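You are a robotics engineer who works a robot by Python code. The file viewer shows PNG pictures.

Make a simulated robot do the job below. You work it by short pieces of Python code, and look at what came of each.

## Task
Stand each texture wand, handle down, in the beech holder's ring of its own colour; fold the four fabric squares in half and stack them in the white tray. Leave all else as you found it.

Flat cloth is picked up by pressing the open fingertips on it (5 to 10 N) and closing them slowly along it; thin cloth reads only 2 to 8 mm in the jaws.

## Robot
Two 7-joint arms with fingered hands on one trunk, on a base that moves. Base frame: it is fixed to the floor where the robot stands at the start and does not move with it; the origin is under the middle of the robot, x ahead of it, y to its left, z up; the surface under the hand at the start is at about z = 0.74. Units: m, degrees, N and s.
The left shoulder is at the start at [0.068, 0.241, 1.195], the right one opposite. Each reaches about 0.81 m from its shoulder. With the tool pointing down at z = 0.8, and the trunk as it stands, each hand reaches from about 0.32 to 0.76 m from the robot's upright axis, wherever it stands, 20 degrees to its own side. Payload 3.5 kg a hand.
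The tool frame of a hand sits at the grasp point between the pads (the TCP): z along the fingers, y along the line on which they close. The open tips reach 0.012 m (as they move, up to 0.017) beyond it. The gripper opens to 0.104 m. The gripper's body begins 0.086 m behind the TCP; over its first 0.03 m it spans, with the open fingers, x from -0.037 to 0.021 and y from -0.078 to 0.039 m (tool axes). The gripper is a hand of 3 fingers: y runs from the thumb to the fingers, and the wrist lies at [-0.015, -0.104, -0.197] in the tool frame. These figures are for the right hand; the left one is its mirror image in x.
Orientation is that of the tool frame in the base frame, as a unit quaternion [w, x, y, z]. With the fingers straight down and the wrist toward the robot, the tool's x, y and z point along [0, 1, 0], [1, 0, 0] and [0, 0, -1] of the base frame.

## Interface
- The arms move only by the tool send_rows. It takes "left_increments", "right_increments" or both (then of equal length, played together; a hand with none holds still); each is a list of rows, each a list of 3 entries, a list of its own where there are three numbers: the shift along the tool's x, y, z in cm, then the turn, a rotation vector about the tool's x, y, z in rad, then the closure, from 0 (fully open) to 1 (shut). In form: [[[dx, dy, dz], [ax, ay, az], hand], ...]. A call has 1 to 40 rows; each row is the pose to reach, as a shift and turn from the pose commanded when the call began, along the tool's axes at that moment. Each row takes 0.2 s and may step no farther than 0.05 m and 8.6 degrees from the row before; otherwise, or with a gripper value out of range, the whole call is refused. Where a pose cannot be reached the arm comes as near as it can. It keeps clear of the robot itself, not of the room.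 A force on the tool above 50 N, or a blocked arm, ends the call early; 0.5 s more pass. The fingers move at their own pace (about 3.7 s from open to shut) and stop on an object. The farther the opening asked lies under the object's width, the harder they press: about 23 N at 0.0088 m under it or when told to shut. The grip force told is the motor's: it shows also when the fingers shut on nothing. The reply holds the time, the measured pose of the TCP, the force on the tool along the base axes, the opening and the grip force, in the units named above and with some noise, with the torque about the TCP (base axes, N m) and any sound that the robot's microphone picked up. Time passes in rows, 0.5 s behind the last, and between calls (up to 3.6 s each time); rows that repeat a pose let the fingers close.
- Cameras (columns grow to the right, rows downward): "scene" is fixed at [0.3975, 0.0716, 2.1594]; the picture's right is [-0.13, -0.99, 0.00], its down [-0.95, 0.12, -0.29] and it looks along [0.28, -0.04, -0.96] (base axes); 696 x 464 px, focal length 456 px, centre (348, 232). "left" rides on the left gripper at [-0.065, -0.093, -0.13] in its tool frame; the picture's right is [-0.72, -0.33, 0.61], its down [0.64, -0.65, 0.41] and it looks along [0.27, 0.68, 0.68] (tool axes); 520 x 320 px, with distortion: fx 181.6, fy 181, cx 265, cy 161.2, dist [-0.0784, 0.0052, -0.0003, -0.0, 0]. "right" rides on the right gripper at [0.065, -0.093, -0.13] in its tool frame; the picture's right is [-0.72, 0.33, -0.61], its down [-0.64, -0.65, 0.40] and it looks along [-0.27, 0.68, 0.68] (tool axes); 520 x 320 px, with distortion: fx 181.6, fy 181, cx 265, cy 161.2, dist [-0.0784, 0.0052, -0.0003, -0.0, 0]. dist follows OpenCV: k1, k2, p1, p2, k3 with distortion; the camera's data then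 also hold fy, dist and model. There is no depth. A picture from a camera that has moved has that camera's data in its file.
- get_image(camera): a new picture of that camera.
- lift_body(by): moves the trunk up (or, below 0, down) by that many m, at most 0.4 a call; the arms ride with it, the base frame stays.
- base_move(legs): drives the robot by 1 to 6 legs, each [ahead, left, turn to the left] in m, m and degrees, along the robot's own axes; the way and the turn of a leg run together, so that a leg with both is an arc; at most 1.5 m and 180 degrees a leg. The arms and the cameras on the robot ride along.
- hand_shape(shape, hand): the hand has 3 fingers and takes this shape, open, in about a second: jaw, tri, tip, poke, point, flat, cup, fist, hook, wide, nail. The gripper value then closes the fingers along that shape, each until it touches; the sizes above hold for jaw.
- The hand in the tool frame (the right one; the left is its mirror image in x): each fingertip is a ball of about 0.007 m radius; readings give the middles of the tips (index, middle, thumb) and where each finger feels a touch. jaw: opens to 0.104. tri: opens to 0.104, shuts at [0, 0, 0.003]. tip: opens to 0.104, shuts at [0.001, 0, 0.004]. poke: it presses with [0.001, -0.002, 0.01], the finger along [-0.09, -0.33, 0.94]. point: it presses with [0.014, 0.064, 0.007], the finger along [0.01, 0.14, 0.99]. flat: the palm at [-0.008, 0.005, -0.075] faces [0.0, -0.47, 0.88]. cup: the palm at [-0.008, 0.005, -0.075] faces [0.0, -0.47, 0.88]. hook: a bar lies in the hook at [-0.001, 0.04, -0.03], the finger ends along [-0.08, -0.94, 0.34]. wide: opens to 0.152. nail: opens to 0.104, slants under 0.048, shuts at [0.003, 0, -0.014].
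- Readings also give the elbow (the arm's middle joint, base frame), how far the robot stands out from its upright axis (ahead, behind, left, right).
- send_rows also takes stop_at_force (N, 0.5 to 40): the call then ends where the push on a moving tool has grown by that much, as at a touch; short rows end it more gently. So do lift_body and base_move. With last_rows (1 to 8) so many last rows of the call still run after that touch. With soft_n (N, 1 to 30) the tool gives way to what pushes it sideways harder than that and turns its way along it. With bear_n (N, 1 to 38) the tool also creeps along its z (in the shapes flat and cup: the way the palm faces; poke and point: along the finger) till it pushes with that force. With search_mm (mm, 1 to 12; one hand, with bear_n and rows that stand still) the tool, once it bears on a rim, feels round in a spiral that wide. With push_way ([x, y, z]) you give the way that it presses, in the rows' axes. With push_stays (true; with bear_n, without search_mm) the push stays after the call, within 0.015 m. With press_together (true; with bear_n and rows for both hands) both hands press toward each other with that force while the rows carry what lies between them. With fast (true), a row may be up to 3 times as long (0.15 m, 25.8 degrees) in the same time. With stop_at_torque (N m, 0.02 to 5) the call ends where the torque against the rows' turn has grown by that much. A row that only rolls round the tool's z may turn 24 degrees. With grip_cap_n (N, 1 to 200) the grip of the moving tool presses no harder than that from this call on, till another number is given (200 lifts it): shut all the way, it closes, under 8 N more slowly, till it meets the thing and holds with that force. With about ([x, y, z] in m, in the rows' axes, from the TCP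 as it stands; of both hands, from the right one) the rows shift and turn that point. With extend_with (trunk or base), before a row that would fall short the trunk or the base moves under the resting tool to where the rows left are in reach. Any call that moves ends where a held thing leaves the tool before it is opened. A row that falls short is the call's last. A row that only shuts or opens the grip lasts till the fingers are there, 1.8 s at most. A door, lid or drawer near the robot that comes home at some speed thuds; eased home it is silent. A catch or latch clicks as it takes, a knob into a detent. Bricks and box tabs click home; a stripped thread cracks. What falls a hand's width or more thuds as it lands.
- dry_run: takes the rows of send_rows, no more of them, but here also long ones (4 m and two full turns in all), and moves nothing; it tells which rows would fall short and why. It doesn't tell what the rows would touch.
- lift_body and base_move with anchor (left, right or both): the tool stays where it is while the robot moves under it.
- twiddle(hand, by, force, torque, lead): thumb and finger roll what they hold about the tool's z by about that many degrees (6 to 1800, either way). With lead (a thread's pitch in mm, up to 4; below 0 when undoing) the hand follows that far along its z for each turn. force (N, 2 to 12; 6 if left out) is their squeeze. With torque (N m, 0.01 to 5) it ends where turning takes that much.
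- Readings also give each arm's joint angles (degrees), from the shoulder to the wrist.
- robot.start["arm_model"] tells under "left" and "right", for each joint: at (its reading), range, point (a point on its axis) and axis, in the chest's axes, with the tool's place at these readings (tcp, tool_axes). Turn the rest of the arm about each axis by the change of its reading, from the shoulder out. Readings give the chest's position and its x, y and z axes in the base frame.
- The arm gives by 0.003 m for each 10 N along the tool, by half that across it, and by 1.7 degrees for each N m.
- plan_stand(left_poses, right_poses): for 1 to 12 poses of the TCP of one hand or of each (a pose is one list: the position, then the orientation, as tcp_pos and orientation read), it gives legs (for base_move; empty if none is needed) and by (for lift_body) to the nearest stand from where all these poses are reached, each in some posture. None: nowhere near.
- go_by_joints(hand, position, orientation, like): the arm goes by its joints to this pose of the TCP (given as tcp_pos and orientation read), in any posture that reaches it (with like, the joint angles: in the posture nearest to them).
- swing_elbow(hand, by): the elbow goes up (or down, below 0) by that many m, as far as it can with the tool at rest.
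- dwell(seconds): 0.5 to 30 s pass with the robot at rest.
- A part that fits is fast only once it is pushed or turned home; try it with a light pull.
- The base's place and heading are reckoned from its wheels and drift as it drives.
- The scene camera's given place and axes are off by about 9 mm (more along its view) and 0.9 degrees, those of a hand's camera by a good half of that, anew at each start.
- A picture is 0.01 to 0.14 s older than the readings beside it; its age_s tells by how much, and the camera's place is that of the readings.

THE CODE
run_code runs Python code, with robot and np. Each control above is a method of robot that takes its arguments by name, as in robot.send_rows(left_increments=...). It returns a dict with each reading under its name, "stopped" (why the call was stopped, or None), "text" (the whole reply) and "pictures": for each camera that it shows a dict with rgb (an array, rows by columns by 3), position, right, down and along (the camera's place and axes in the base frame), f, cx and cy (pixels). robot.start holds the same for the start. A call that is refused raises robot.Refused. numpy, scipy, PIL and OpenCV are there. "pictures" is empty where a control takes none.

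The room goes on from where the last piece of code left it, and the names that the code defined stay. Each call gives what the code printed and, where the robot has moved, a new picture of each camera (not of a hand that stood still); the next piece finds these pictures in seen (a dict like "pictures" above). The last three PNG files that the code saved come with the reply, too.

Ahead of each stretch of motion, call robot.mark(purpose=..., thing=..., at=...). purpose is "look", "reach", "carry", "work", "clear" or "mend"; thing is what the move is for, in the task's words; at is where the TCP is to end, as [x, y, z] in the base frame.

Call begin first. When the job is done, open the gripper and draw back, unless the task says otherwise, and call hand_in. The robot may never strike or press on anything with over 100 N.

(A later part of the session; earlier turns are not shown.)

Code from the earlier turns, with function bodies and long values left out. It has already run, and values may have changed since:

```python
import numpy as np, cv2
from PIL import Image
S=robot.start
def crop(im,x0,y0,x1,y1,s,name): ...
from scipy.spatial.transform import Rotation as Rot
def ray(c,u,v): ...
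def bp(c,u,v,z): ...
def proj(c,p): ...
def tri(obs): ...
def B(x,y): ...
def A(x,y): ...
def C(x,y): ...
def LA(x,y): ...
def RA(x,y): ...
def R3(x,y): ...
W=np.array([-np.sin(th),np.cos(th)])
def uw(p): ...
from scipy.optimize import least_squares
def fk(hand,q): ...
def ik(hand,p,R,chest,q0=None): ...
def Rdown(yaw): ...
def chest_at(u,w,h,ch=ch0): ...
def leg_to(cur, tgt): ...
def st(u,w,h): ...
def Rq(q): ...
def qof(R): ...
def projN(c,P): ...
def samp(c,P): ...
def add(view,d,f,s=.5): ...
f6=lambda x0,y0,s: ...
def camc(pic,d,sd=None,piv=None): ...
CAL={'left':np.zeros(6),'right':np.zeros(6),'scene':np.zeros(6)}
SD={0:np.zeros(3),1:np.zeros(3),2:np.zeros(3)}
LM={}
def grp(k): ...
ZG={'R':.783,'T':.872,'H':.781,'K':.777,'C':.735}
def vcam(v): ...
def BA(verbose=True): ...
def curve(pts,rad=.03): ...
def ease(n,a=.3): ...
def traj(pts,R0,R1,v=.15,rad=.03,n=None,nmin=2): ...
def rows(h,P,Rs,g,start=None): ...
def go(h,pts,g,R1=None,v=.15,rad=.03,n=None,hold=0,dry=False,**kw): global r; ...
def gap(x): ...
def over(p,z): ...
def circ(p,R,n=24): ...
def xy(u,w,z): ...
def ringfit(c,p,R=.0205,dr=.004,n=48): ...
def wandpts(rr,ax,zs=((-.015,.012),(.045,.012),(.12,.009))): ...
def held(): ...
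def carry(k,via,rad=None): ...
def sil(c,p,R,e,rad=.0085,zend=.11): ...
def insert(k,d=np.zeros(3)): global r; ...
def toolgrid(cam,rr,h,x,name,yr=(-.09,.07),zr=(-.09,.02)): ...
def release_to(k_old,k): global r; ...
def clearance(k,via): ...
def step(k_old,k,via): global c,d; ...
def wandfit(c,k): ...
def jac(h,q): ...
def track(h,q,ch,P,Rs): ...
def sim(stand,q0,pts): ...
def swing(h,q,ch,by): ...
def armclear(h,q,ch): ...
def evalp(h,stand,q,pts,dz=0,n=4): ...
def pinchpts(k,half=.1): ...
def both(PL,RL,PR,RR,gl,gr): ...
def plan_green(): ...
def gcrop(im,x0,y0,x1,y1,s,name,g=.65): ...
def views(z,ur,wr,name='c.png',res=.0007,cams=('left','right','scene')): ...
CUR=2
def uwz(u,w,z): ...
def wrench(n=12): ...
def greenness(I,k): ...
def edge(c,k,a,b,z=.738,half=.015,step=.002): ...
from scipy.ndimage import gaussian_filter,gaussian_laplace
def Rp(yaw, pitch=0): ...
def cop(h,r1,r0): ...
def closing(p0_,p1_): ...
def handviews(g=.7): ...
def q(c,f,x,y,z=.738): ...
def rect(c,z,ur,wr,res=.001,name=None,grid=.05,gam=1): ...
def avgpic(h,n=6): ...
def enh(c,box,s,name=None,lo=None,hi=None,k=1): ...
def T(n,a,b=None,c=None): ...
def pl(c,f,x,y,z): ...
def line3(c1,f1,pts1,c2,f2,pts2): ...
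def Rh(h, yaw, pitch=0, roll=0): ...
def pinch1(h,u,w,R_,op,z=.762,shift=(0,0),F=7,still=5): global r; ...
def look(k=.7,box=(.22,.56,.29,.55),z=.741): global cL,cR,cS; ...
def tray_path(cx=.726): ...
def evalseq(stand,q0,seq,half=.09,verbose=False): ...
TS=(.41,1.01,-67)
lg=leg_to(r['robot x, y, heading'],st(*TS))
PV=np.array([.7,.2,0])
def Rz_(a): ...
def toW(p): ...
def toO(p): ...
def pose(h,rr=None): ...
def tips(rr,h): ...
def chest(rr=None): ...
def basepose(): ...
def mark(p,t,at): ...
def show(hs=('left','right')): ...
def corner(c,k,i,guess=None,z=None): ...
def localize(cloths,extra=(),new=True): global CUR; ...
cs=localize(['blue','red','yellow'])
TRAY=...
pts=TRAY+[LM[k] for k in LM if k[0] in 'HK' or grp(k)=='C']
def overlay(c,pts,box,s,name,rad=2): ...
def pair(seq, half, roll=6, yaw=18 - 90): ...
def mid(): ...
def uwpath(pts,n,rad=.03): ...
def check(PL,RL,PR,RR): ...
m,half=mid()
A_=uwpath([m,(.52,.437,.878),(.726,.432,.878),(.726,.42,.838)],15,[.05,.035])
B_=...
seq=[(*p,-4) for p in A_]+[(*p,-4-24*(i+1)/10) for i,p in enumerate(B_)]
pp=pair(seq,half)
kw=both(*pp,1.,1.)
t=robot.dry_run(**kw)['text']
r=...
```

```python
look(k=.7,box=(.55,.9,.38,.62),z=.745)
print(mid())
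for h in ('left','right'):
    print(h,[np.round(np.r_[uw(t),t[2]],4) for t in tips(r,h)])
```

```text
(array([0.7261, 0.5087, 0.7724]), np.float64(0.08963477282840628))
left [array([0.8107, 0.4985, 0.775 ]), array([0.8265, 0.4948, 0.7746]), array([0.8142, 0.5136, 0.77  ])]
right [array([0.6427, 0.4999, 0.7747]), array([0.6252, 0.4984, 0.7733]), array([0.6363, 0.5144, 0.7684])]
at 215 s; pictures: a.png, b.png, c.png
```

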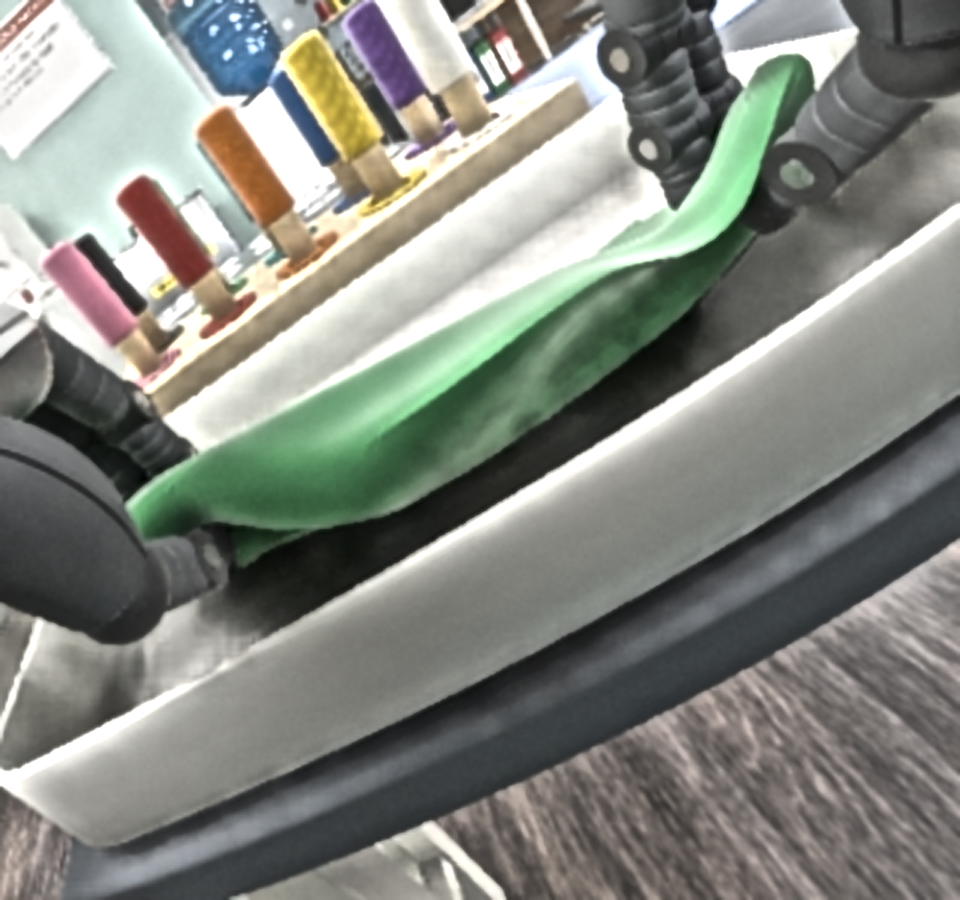

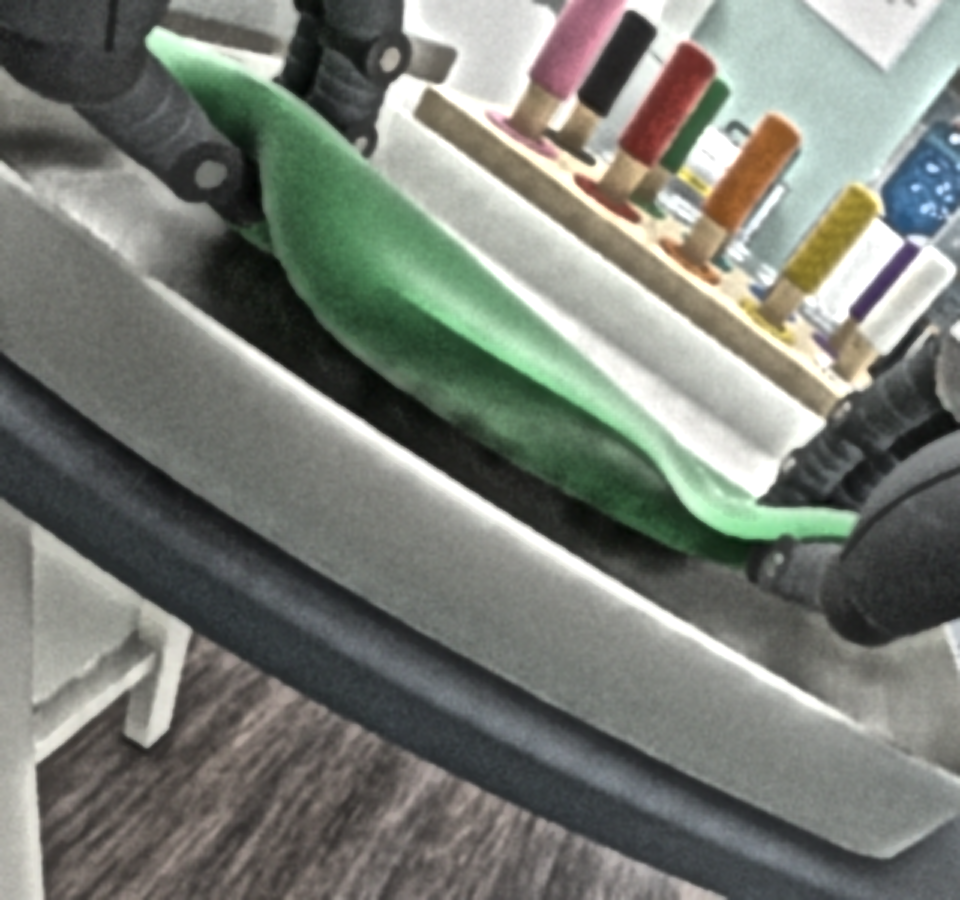

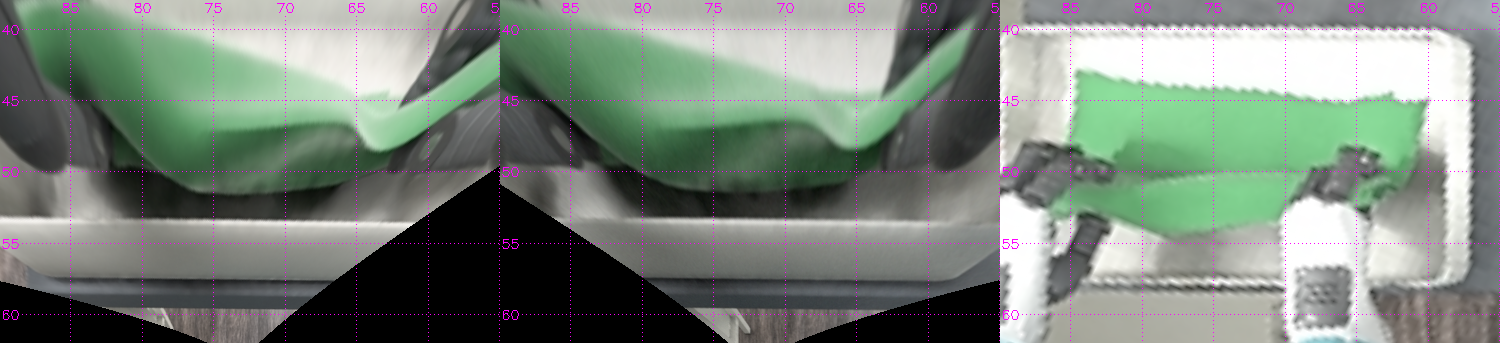

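```python
m,half=mid()
S=[0,0.002,.006,.013,.023,.036,.05,.063,.074,.082,.087]
seq=[(m[0],m[1]+.68*s,m[2]+.73*s,-28) for s in S]
pp=pair(seq,half)
print(check(*pp))
G=[gap(x) for x in [.02,.025,.03,.03,.03,.03,.03,.03,.03,.03,.03]]
a=both(*pp,G,G)
print(robot.dry_run(**a)['text'][:600])
```

```text
0.073
every row is in reach
left fingertips at the last pose, as now bent (base frame): [[1.124, 0.346, 0.839], [1.14, 0.348, 0.838], [1.123, 0.361, 0.833]]
right fingertips at the last pose, as now bent (base frame): [[0.964, 0.293, 0.837], [0.948, 0.286, 0.836], [0.954, 0.305, 0.831]]
at 215 s; pictures: scene
```

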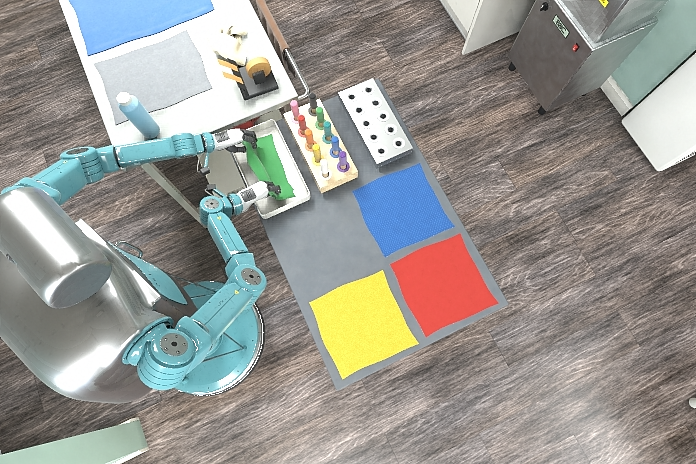

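```python
mark('clear','green fabric square',pp[0][-1])
r=robot.send_rows(**a,stop_at_force=None) if False else robot.send_rows(**a)
print(r['stopped'],mid(),r['left_finger_gap'],r['right_finger_gap'],r['left_contact_force'],r['right_contact_force'])
look(k=.7,box=(.55,.9,.38,.62),z=.745)
```

```text
None (array([0.7258, 0.5685, 0.8355]), np.float64(0.09015833294820845)) 0.0302 0.0289 [0.9, 0.5, 0.6] [1.8, 0.6, -0.3]
at 217 s; pictures: scene, right, left, a.png, b.png, c.png
```

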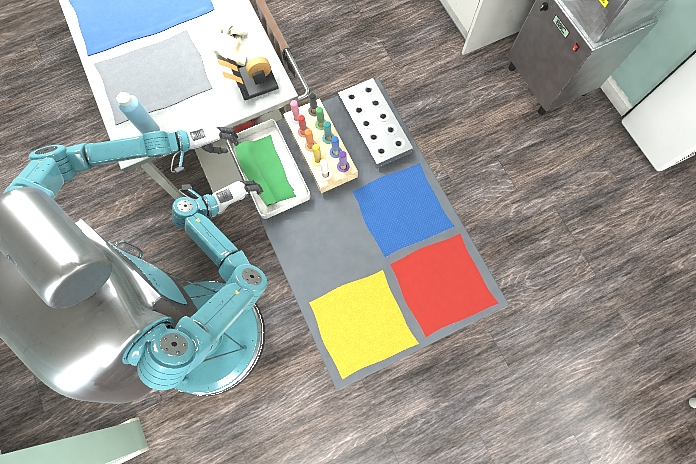

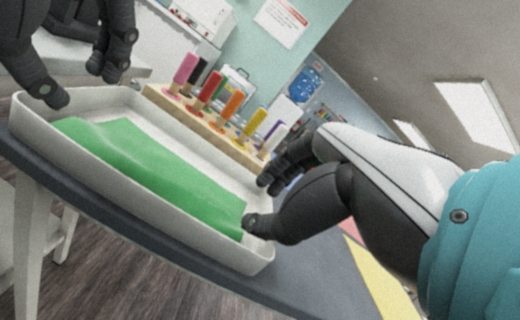

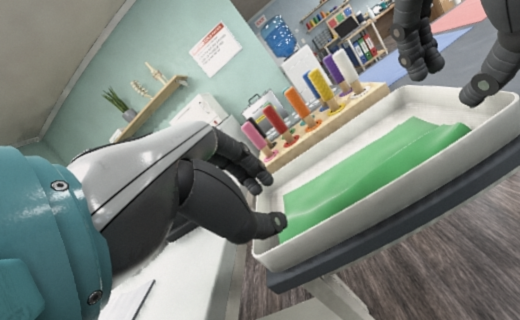

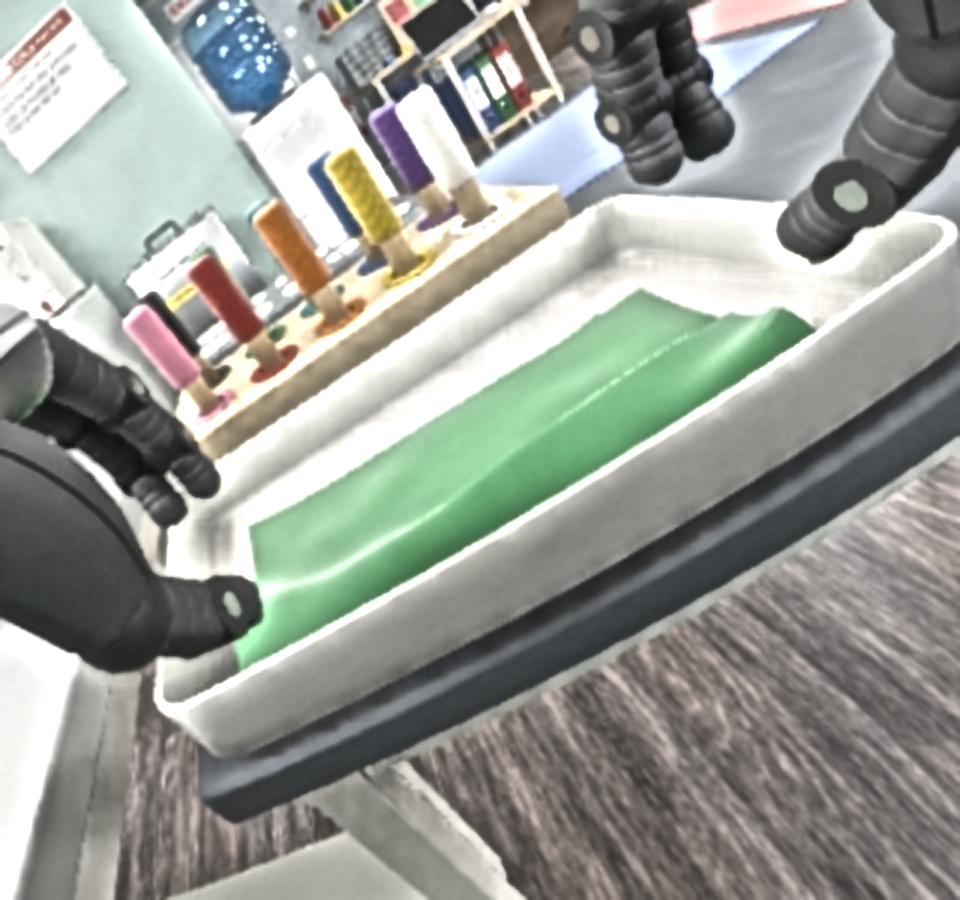

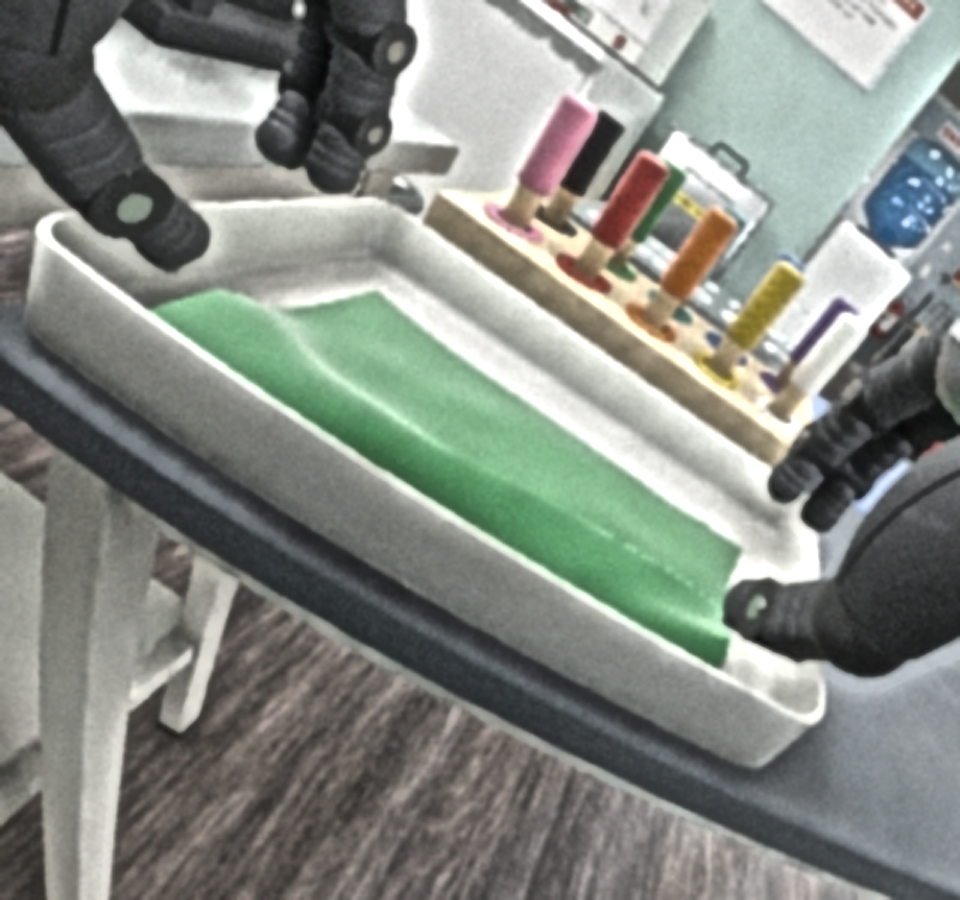

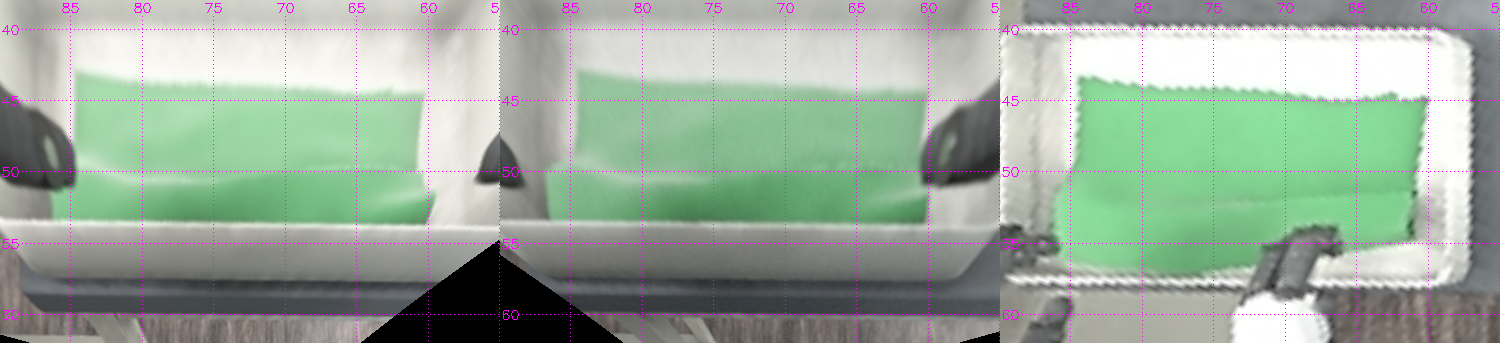

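```python
cL,cR,cS=avgpic('left',8),avgpic('right',8),avgpic('scene',8)
enh(cL,(360,90,490,190),8,'a.png',k=1.2);enh(cR,(40,95,260,260),5,'b.png',k=1.2);enh(cS,(215,115,320,225),9,'c.png',k=1.2)
```

```text
at 217 s; pictures: a.png, b.png, c.png
```

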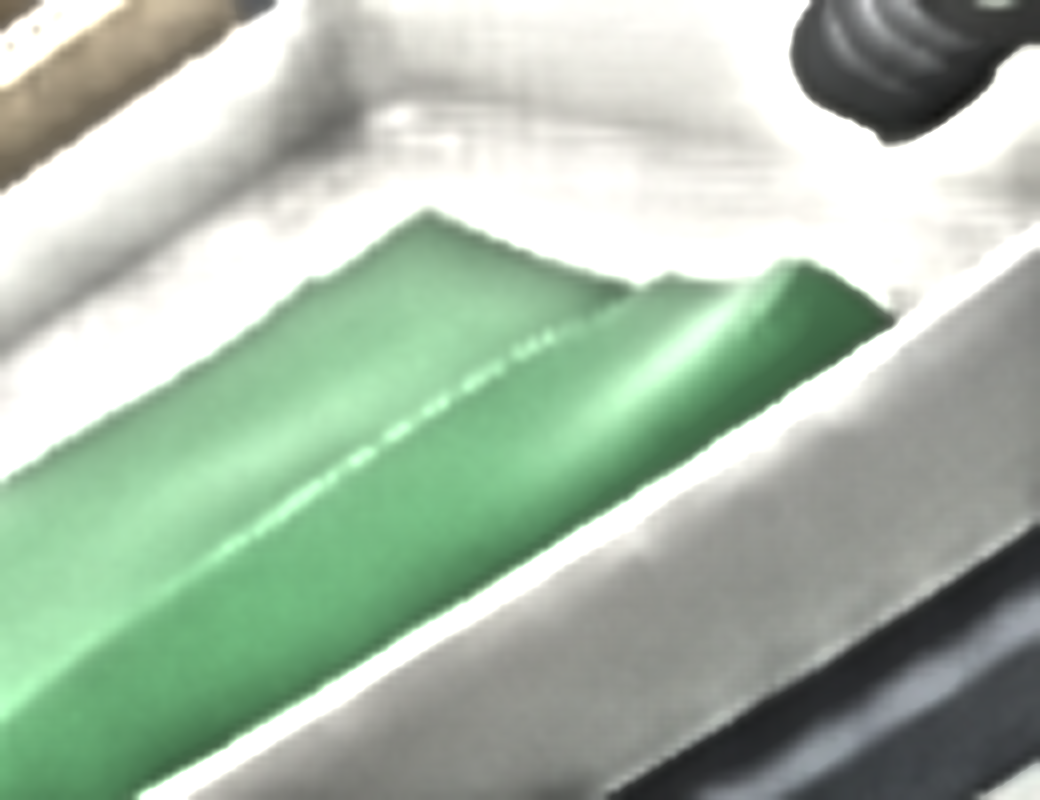

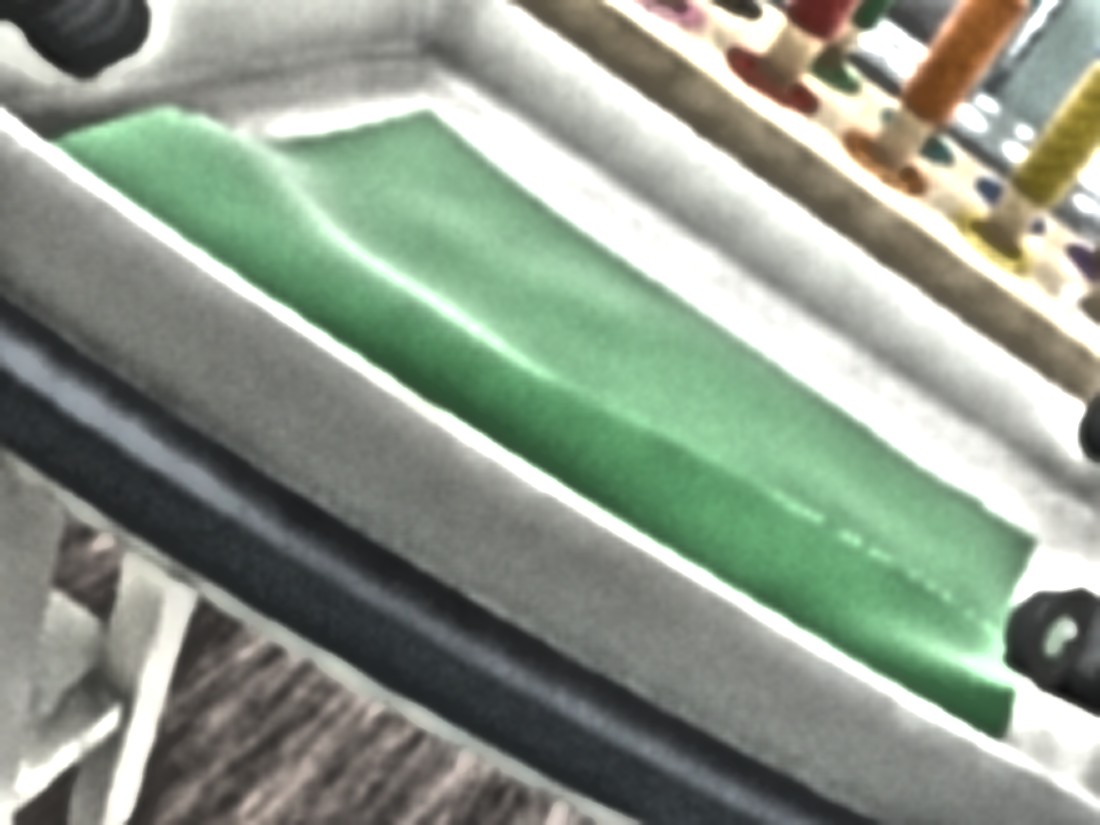

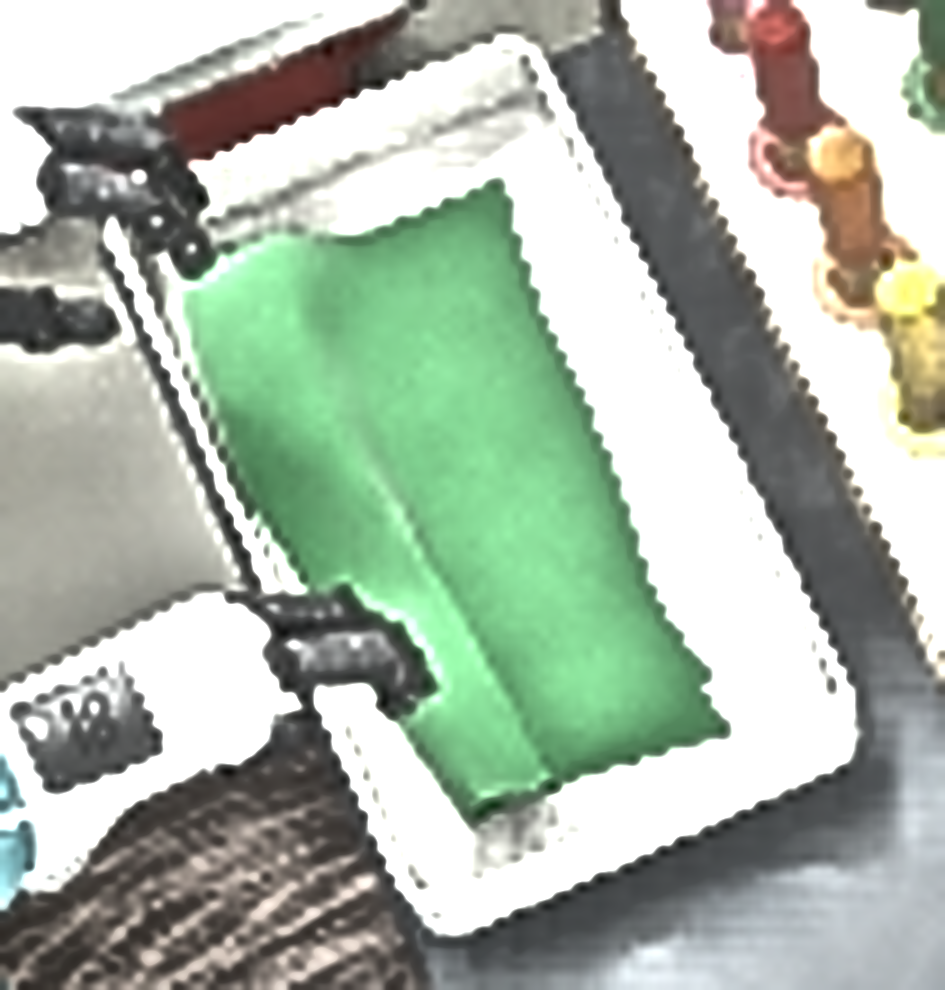

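```python
cL,cR,cS=avgpic('left',16),avgpic('right',16),avgpic('scene',16)
out=[]
for c_ in (cL,cR,cS):
    im=rect(c_,.745,(.58,.88),(.41,.59),.0004,grid=0).astype(np.float32)
    msk=(im[...,1]>im[...,0]+25)&(im[...,1]>im[...,2]+20)
    g=gaussian_filter(im.sum(2),2);msk2=msk.copy();msk2[220:]=False
    lo,hi=np.percentile(g[msk2],[6,98]);v=np.clip((g-lo)/(hi-lo),0,1)
    v=(255*v).astype(np.uint8);v=np.dstack([v]*3);v[~msk]=(60,0,60)
    for w in np.arange(.42,.59,.02):
        j=int((w-.41)/.0004);v[j,::8]=(255,255,0);cv2.putText(v,'%d'%round(w*100),(1,j+5),0,.45,(255,255,0),1)
    for u in np.arange(.6,.88,.05):
        j=int((.88-u)/.0004);v[::8,j]=(255,255,0);cv2.putText(v,'%d'%round(u*100),(j-9,12),0,.45,(255,255,0),1)
    out.append(v)
Image.fromarray(np.vstack(out)).save('c.png')
```

```text
at 217 s; pictures: c.png
```

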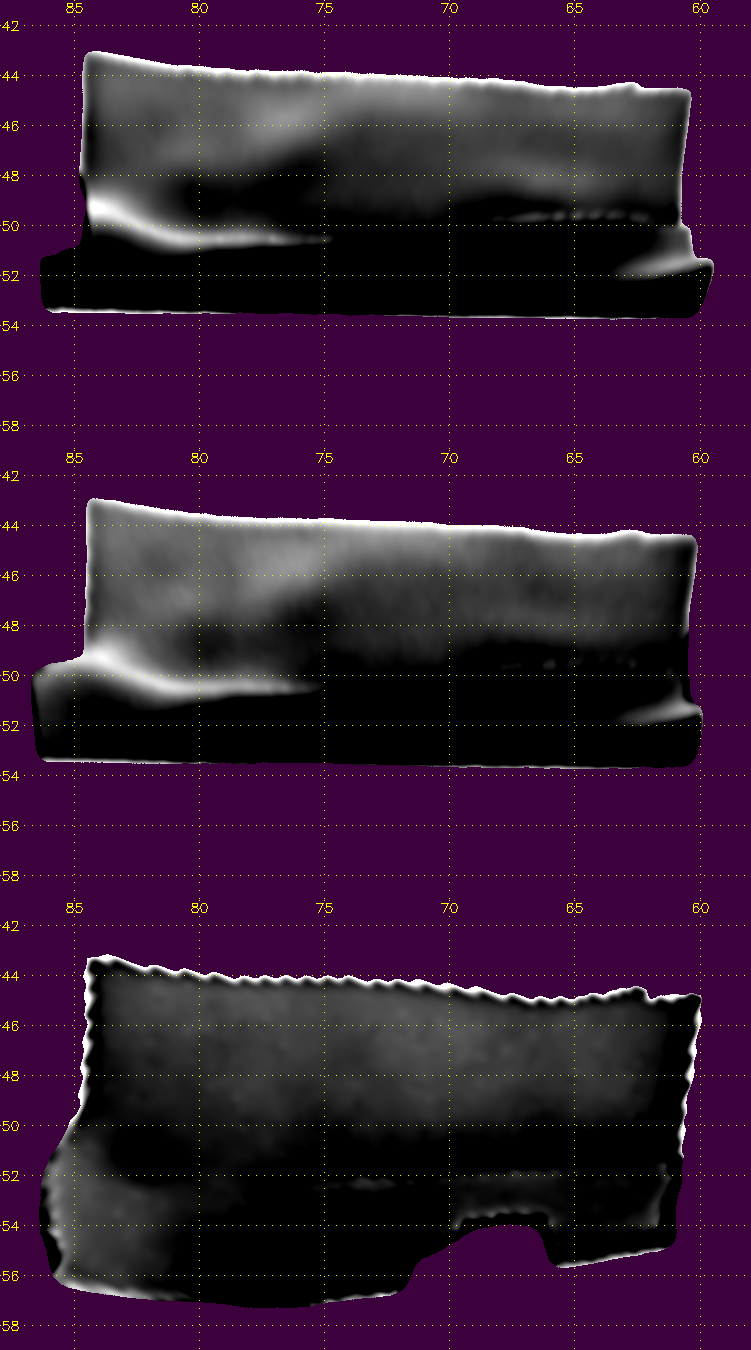

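```python
def haspic(v,d=0):
    if isinstance(v,dict):
        if 'rgb' in v: return [np.round(v['position'],3).tolist()]
        if d<2: return sum([haspic(x,d+1) for x in v.values()],[])
    if isinstance(v,(list,tuple)) and d<2 and len(v)<40: return sum([haspic(x,d+1) for x in v],[])
    return []
for k,v in list(globals().items()):
    try:
        p=haspic(v)
        if p: print(k,p[:4])
    except Exception as e: pass
import os,glob
print([(f,int(os.path.getmtime(f))%100000) for f in glob.glob('*.png')])
for n,c_ in (('L',cL),('R',cR),('S',cS)): print(n,np.round(uw(c_['position']),3),round(c_['position'][2],3))
enh(cL,(265,160,365,250),10,'a.png',k=1.2);enh(cR,(40,100,160,180),9,'b.png',k=1.2)
```

```text
seen [[0.398, 0.072, 2.159], [0.964, 0.454, 0.913], [1.026, 0.474, 0.913]]
P0 [[0.398, 0.072, 2.159], [0.366, -0.098, 1.004], [0.368, 0.099, 1.076]]
sc0 [[0.398, 0.072, 2.159]]
L0 [[0.368, 0.099, 1.076]]
VW [[0.368, 0.099, 1.076], [0.366, -0.098, 1.004], [0.559, 0.162, 1.076], [0.379, 0.081, 1.004]]
TIPOB [[1.035, -0.041, 1.036], [1.035, -0.041, 1.036]]
c [[1.151, 0.145, 1.034]]
c_ [[0.403, 0.068, 2.163]]
cc [[1.15, 0.144, 0.989]]
cL [[1.022, 0.468, 0.912]]
cR [[0.963, 0.45, 0.915]]
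cS [[0.403, 0.068, 2.163]]
cs [[0.772, 0.191, 0.994], [0.704, 0.169, 0.999]]
[('a.png', 2205), ('c.png', 2266), ('w.png', 99917), ('b.png', 2206)]
L [0.757 0.712] 0.912
R [0.695 0.713] 0.915
S [0.044 0.523] 2.163
at 217 s; pictures: a.png, b.png
```

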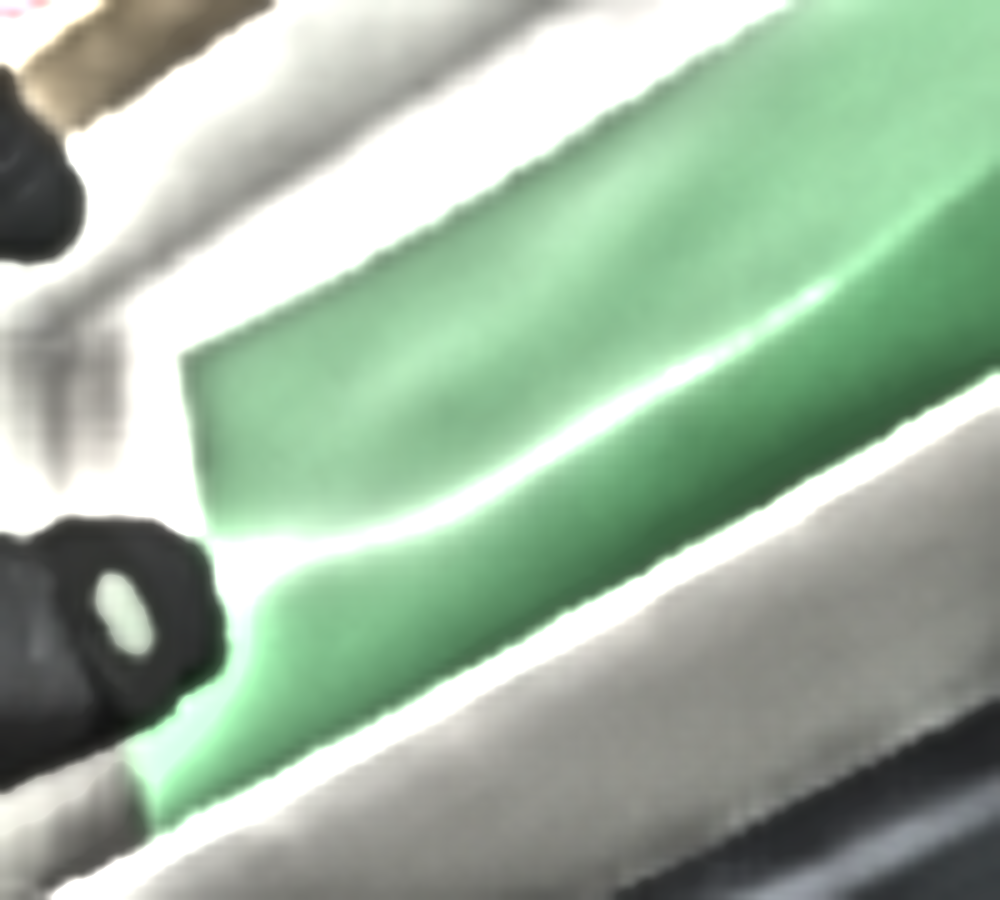

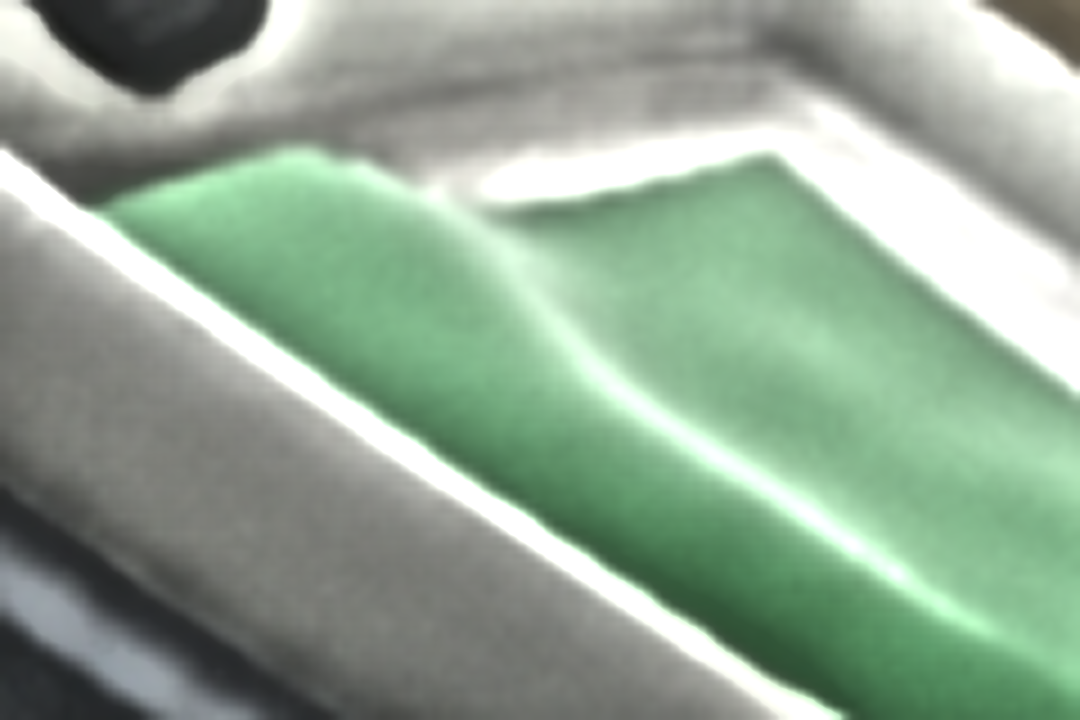

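```python
f=f6(40,100,9)
px=[(770,152),(650,185),(560,205),(490,210),(440,185),(370,160),(300,148),(200,178),(100,208)]
for uu in (.845,.852):
    o=[]
    for p in px:
        a=bp(cR,*f(*p),.74);c0=cR['position'];ua,uc=uw(a)[0],uw(c0)[0];t=(uu-uc)/(ua-uc);q=c0+t*(a-c0)
        s=bp(cS,*proj(cS,q),.745)
        o.append([uw(q)[1],q[2],uw(s)[0]])
    o=np.array(o);print(uu,np.round(o,3).tolist(),'len',np.linalg.norm(np.diff(o[:,:2],axis=0),axis=1).sum())
print([np.round(np.linalg.norm(LM['green%d'%i][:2]-LM['green%d'%((i+1)%4)][:2]),4) for i in range(4)])
Image.fromarray(rect(cS,.745,(.56,.9),(.39,.6),.0003,gam=1.6)).save('c.png')
```

```text
0.845 [[0.43, 0.746, 0.845], [0.458, 0.745, 0.845], [0.477, 0.746, 0.845], [0.492, 0.748, 0.847], [0.503, 0.755, 0.851], [0.516, 0.763, 0.855], [0.528, 0.767, 0.858], [0.541, 0.765, 0.857], [0.552, 0.764, 0.856]] len 0.12782139633716402
0.852 [[0.417, 0.738, 0.848], [0.447, 0.737, 0.848], [0.467, 0.738, 0.848], [0.481, 0.74, 0.849], [0.493, 0.748, 0.854], [0.507, 0.755, 0.858], [0.519, 0.76, 0.861], [0.533, 0.758, 0.86], [0.545, 0.757, 0.859]] len 0.13376801121749532
[np.float64(0.2526), np.float64(0.2491), np.float64(0.2525), np.float64(0.2488)]
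at 217 s; pictures: c.png
```

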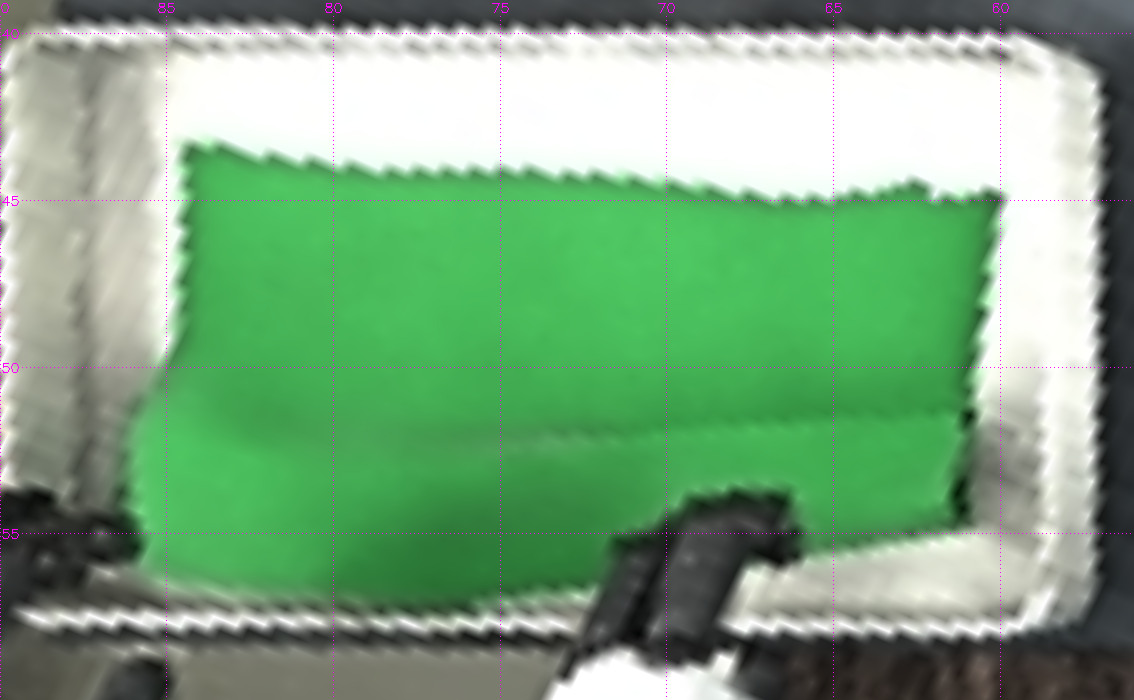

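```python
R1=Rh('left',18-90,8,4)
ft=np.array(r['left_fingertips']);print(ft)
fm=ft[:2].mean(0)
def tcp_for(u,w,z): return xy(u,w,z)-R1@fm
A=tcp_for(.820,.445,.757);print(uw(A),A[2],[np.round(np.r_[uw(A+R1@t),(A+R1@t)[2]],4) for t in ft])
p0,R0=pose('left')
P,Rs=traj([p0,np.r_[A[:2],.825],A],R0,R1,n=9,rad=.03)
Rs=[Rs[min(8,i+1)] if i>3 else Rs[i] for i in range(9)]
oL=track('left',r['left_joint angles'],chest(),P,Rs)
print([np.round(x[0]) for x in oL[-1:]],min(armclear('left',x[0],chest()) for x in oL))
a=dict(left_increments=rows('left',P,Rs,gap(.03)))
print([round(np.degrees(Rot.from_matrix(Rs[i+1]@Rs[i].T).magnitude()),1) for i in range(8)])
print(robot.dry_run(**a)['text'][:500])
```

```text
[[-0.0061  0.022   0.0041]
 [ 0.011   0.0218  0.0037]
 [ 0.0004 -0.0228  0.0033]]
[0.818  0.4661] 0.7640640074820634 [array([0.8115, 0.4449, 0.7574]), array([0.8285, 0.4451, 0.7566]), array([0.8184, 0.4892, 0.7639])]
[array([ 68.,  12., -62.,  31.,  66., -48.,  -9.])] 0.07286543156341069
[np.float64(3.5), np.float64(5.1), np.float64(5.2), np.float64(10.4), np.float64(5.1), np.float64(3.5), np.float64(1.6), np.float64(0.0)]
every row is in reach
left fingertips at the last pose, as now bent (base frame): [[1.161, 0.238, 0.758], [1.177, 0.243, 0.757], [1.153, 0.282, 0.765]]
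at 217 s; pictures: scene
```

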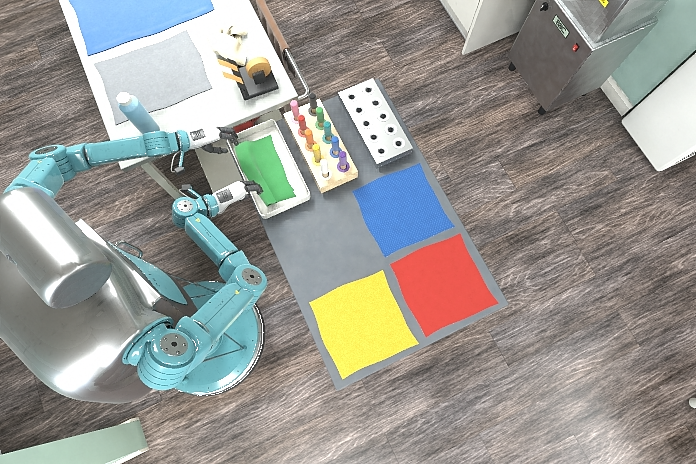

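```python
P,Rs=traj([p0,np.r_[A[:2],.825],A],R0,R1,n=9,rad=.03)
mark('mend','green fabric square',A)
r=robot.send_rows(left_increments=rows('left',P,Rs,gap(.03)))
print(r['stopped'],r['left_contact_force'],[np.round(np.r_[uw(t),t[2]],4) for t in tips(r,'left')])
cL,cR,cS=avgpic('left',10),avgpic('right',10),avgpic('scene',4)
enh(cL,(220,90,480,320),4,'a.png',k=1.5);enh(cR,(40,70,200,200),7,'b.png',k=1.2)
def shade(cs,box=(.58,.88,.41,.59),z=.745,ch=1,name='c.png'):
    out=[]
    for c_ in cs:
        im=rect(c_,z,box[:2],box[2:],.0004,grid=0).astype(np.float32)
        mx,mn=im.max(2),im.min(2);msk=(mx-mn>25)
        g=gaussian_filter(im.sum(2),2);m2=cv2.erode(msk.astype(np.uint8),np.ones((21,21)))>0;m2[220:]=False
        lo,hi=np.percentile(g[m2],[3,99]);v=np.clip((g-lo)/(hi-lo),0,1)
        v=(255*v).astype(np.uint8);v=np.dstack([v]*3);v[~msk]=(60,0,60)
        for w in np.arange(.42,.59,.02):
            j=int((w-box[2])/.0004);v[j,::8]=(255,255,0);cv2.putText(v,'%d'%round(w*100),(1,j+5),0,.45,(255,255,0),1)
        for u in np.arange(.6,.88,.05):
            j=int((box[1]-u)/.0004);v[::8,j]=(255,255,0);cv2.putText(v,'%d'%round(u*100),(j-9,12),0,.45,(255,255,0),1)
        out.append(v)
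    Image.fromarray(np.vstack(out)).save(name)
shade([cL,cR])
```

```text
None [0.6, -0.2, 0.7] [array([0.8111, 0.4449, 0.7585]), array([0.8282, 0.445 , 0.7577]), array([0.8182, 0.4892, 0.7649])]
at 220 s; pictures: scene, left, a.png, b.png, c.png
```

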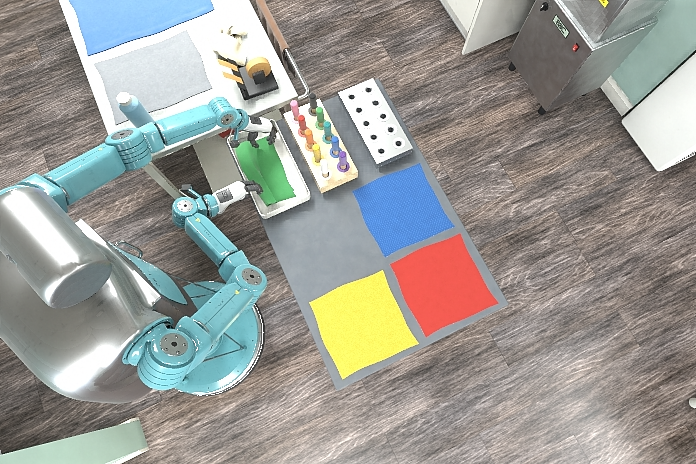

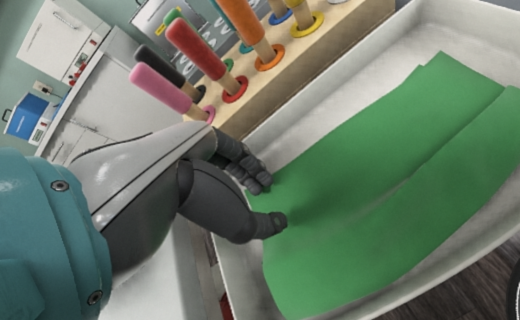

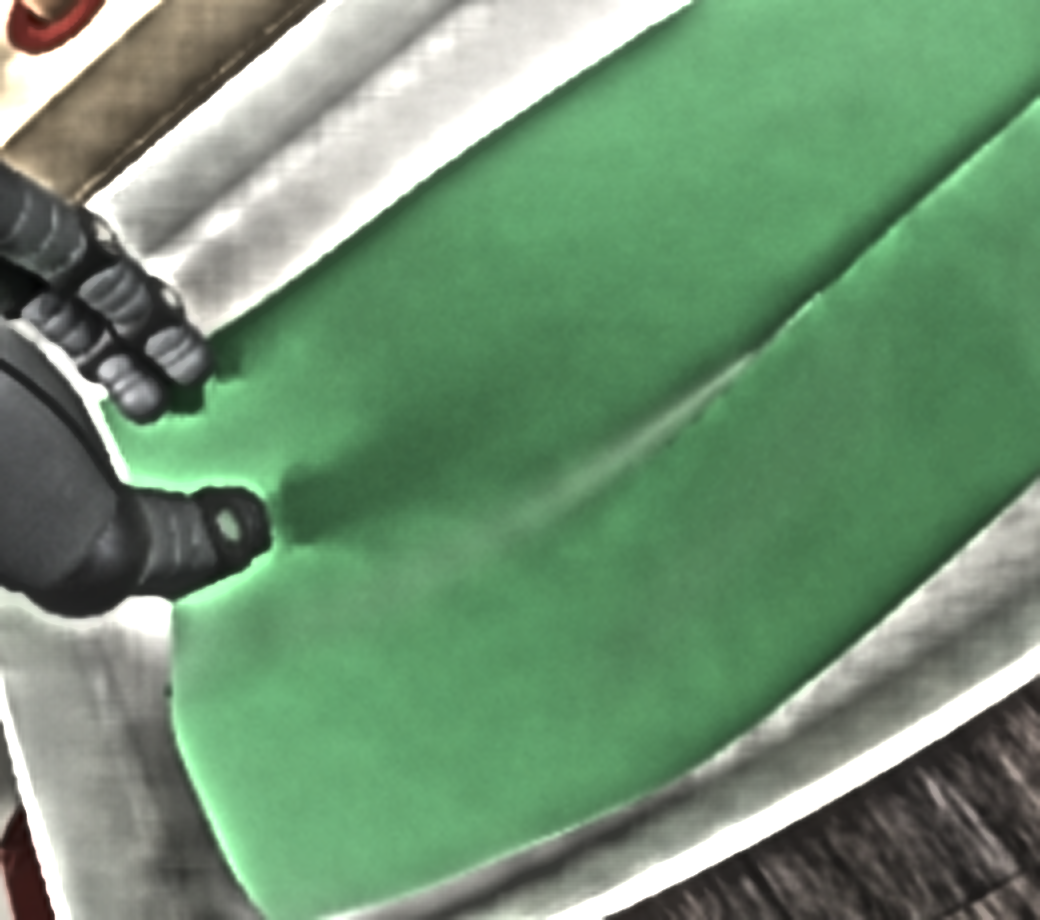

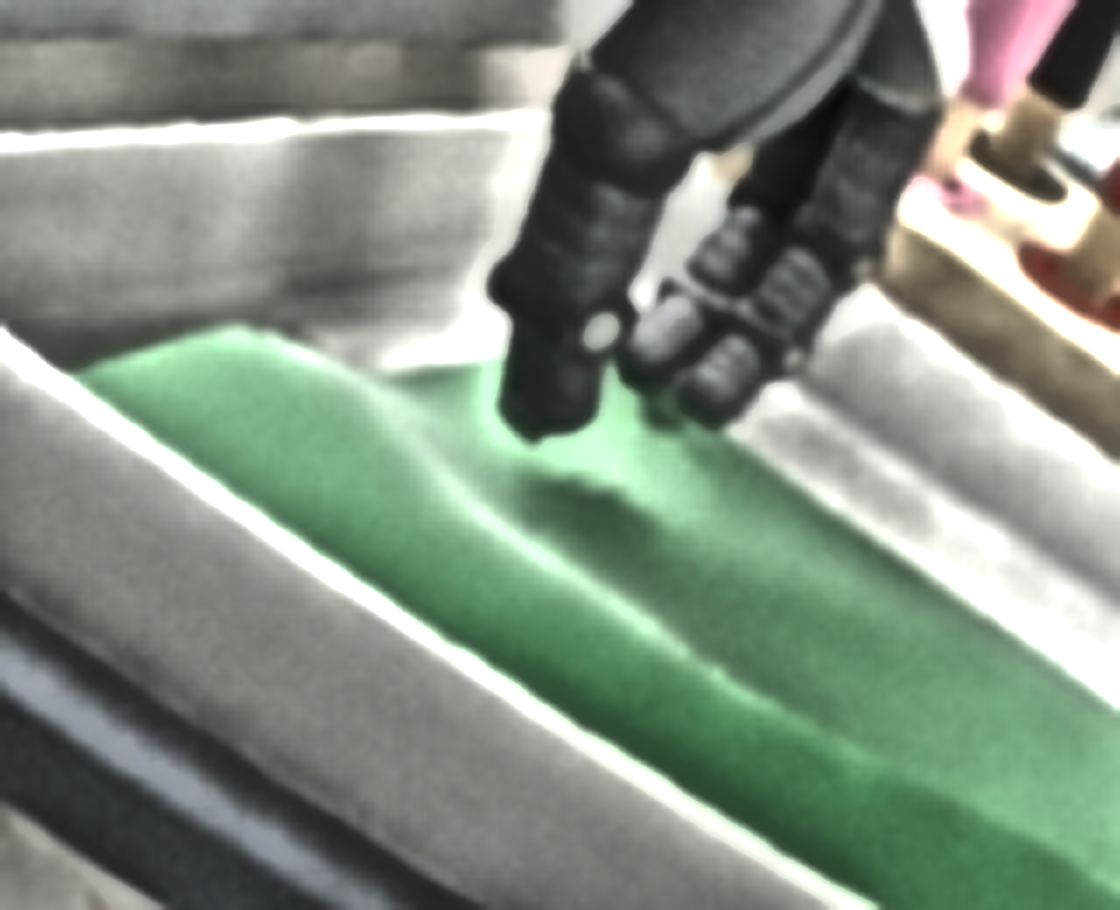

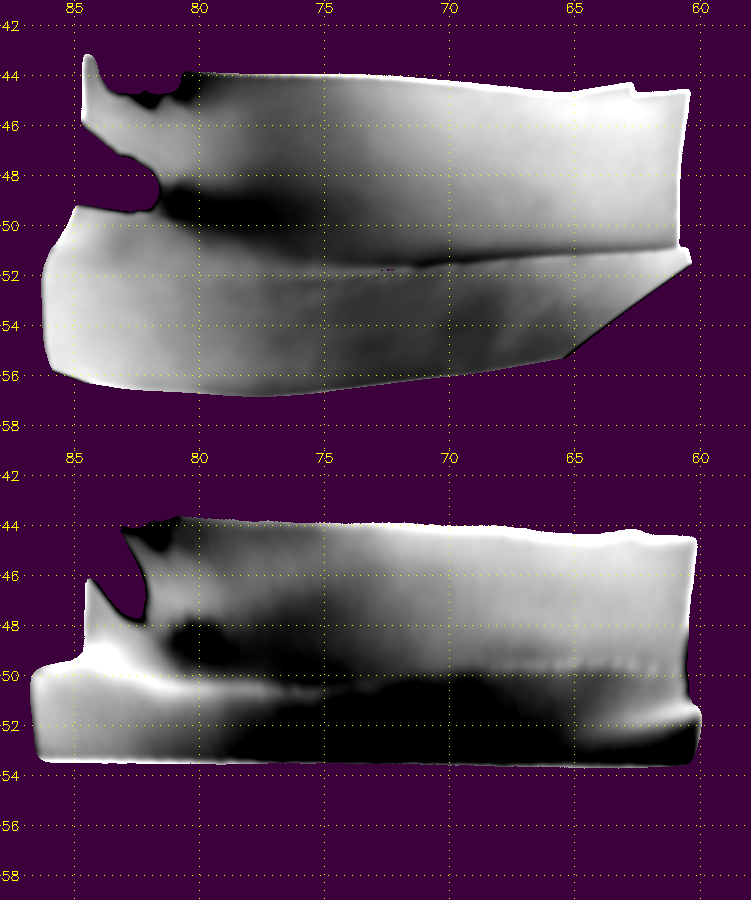

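```python
p0,R0=pose('left');W3=np.r_[W,0] if len(W)==2 else W
S=[0,0,0,0,.002,.006,.011,.017,.023,.027,.03]
P=[p0+W3*s-np.array([0,0,.004+1e-5*i]) for i,s in enumerate(S)]
mark('work','green fabric square',P[-1])
r=robot.send_rows(left_increments=rows('left',P,[R0]*len(P),gap(.03)),bear_n=2.5)
print(r['stopped'],r['left_contact_force'],[np.round(np.r_[uw(t),t[2]],4) for t in tips(r,'left')])
cL,cR,cS=avgpic('left',6),avgpic('right',6),avgpic('scene',4)
enh(cL,(220,60,520,320),3,'a.png',k=1.2);enh(cR,(40,70,200,200),7,'b.png',k=1.2)
Image.fromarray(np.vstack([rect(c_,.745,(.55,.9),(.39,.6),.0005) for c_ in (cL,cR,cS)])).save('c.png')
```

```text
None [1.0, -1.5, 1.4] [array([0.8113, 0.4745, 0.7538]), array([0.8283, 0.4746, 0.753 ]), array([0.8182, 0.5187, 0.7602])]
at 222 s; pictures: scene, left, a.png, b.png, c.png
```

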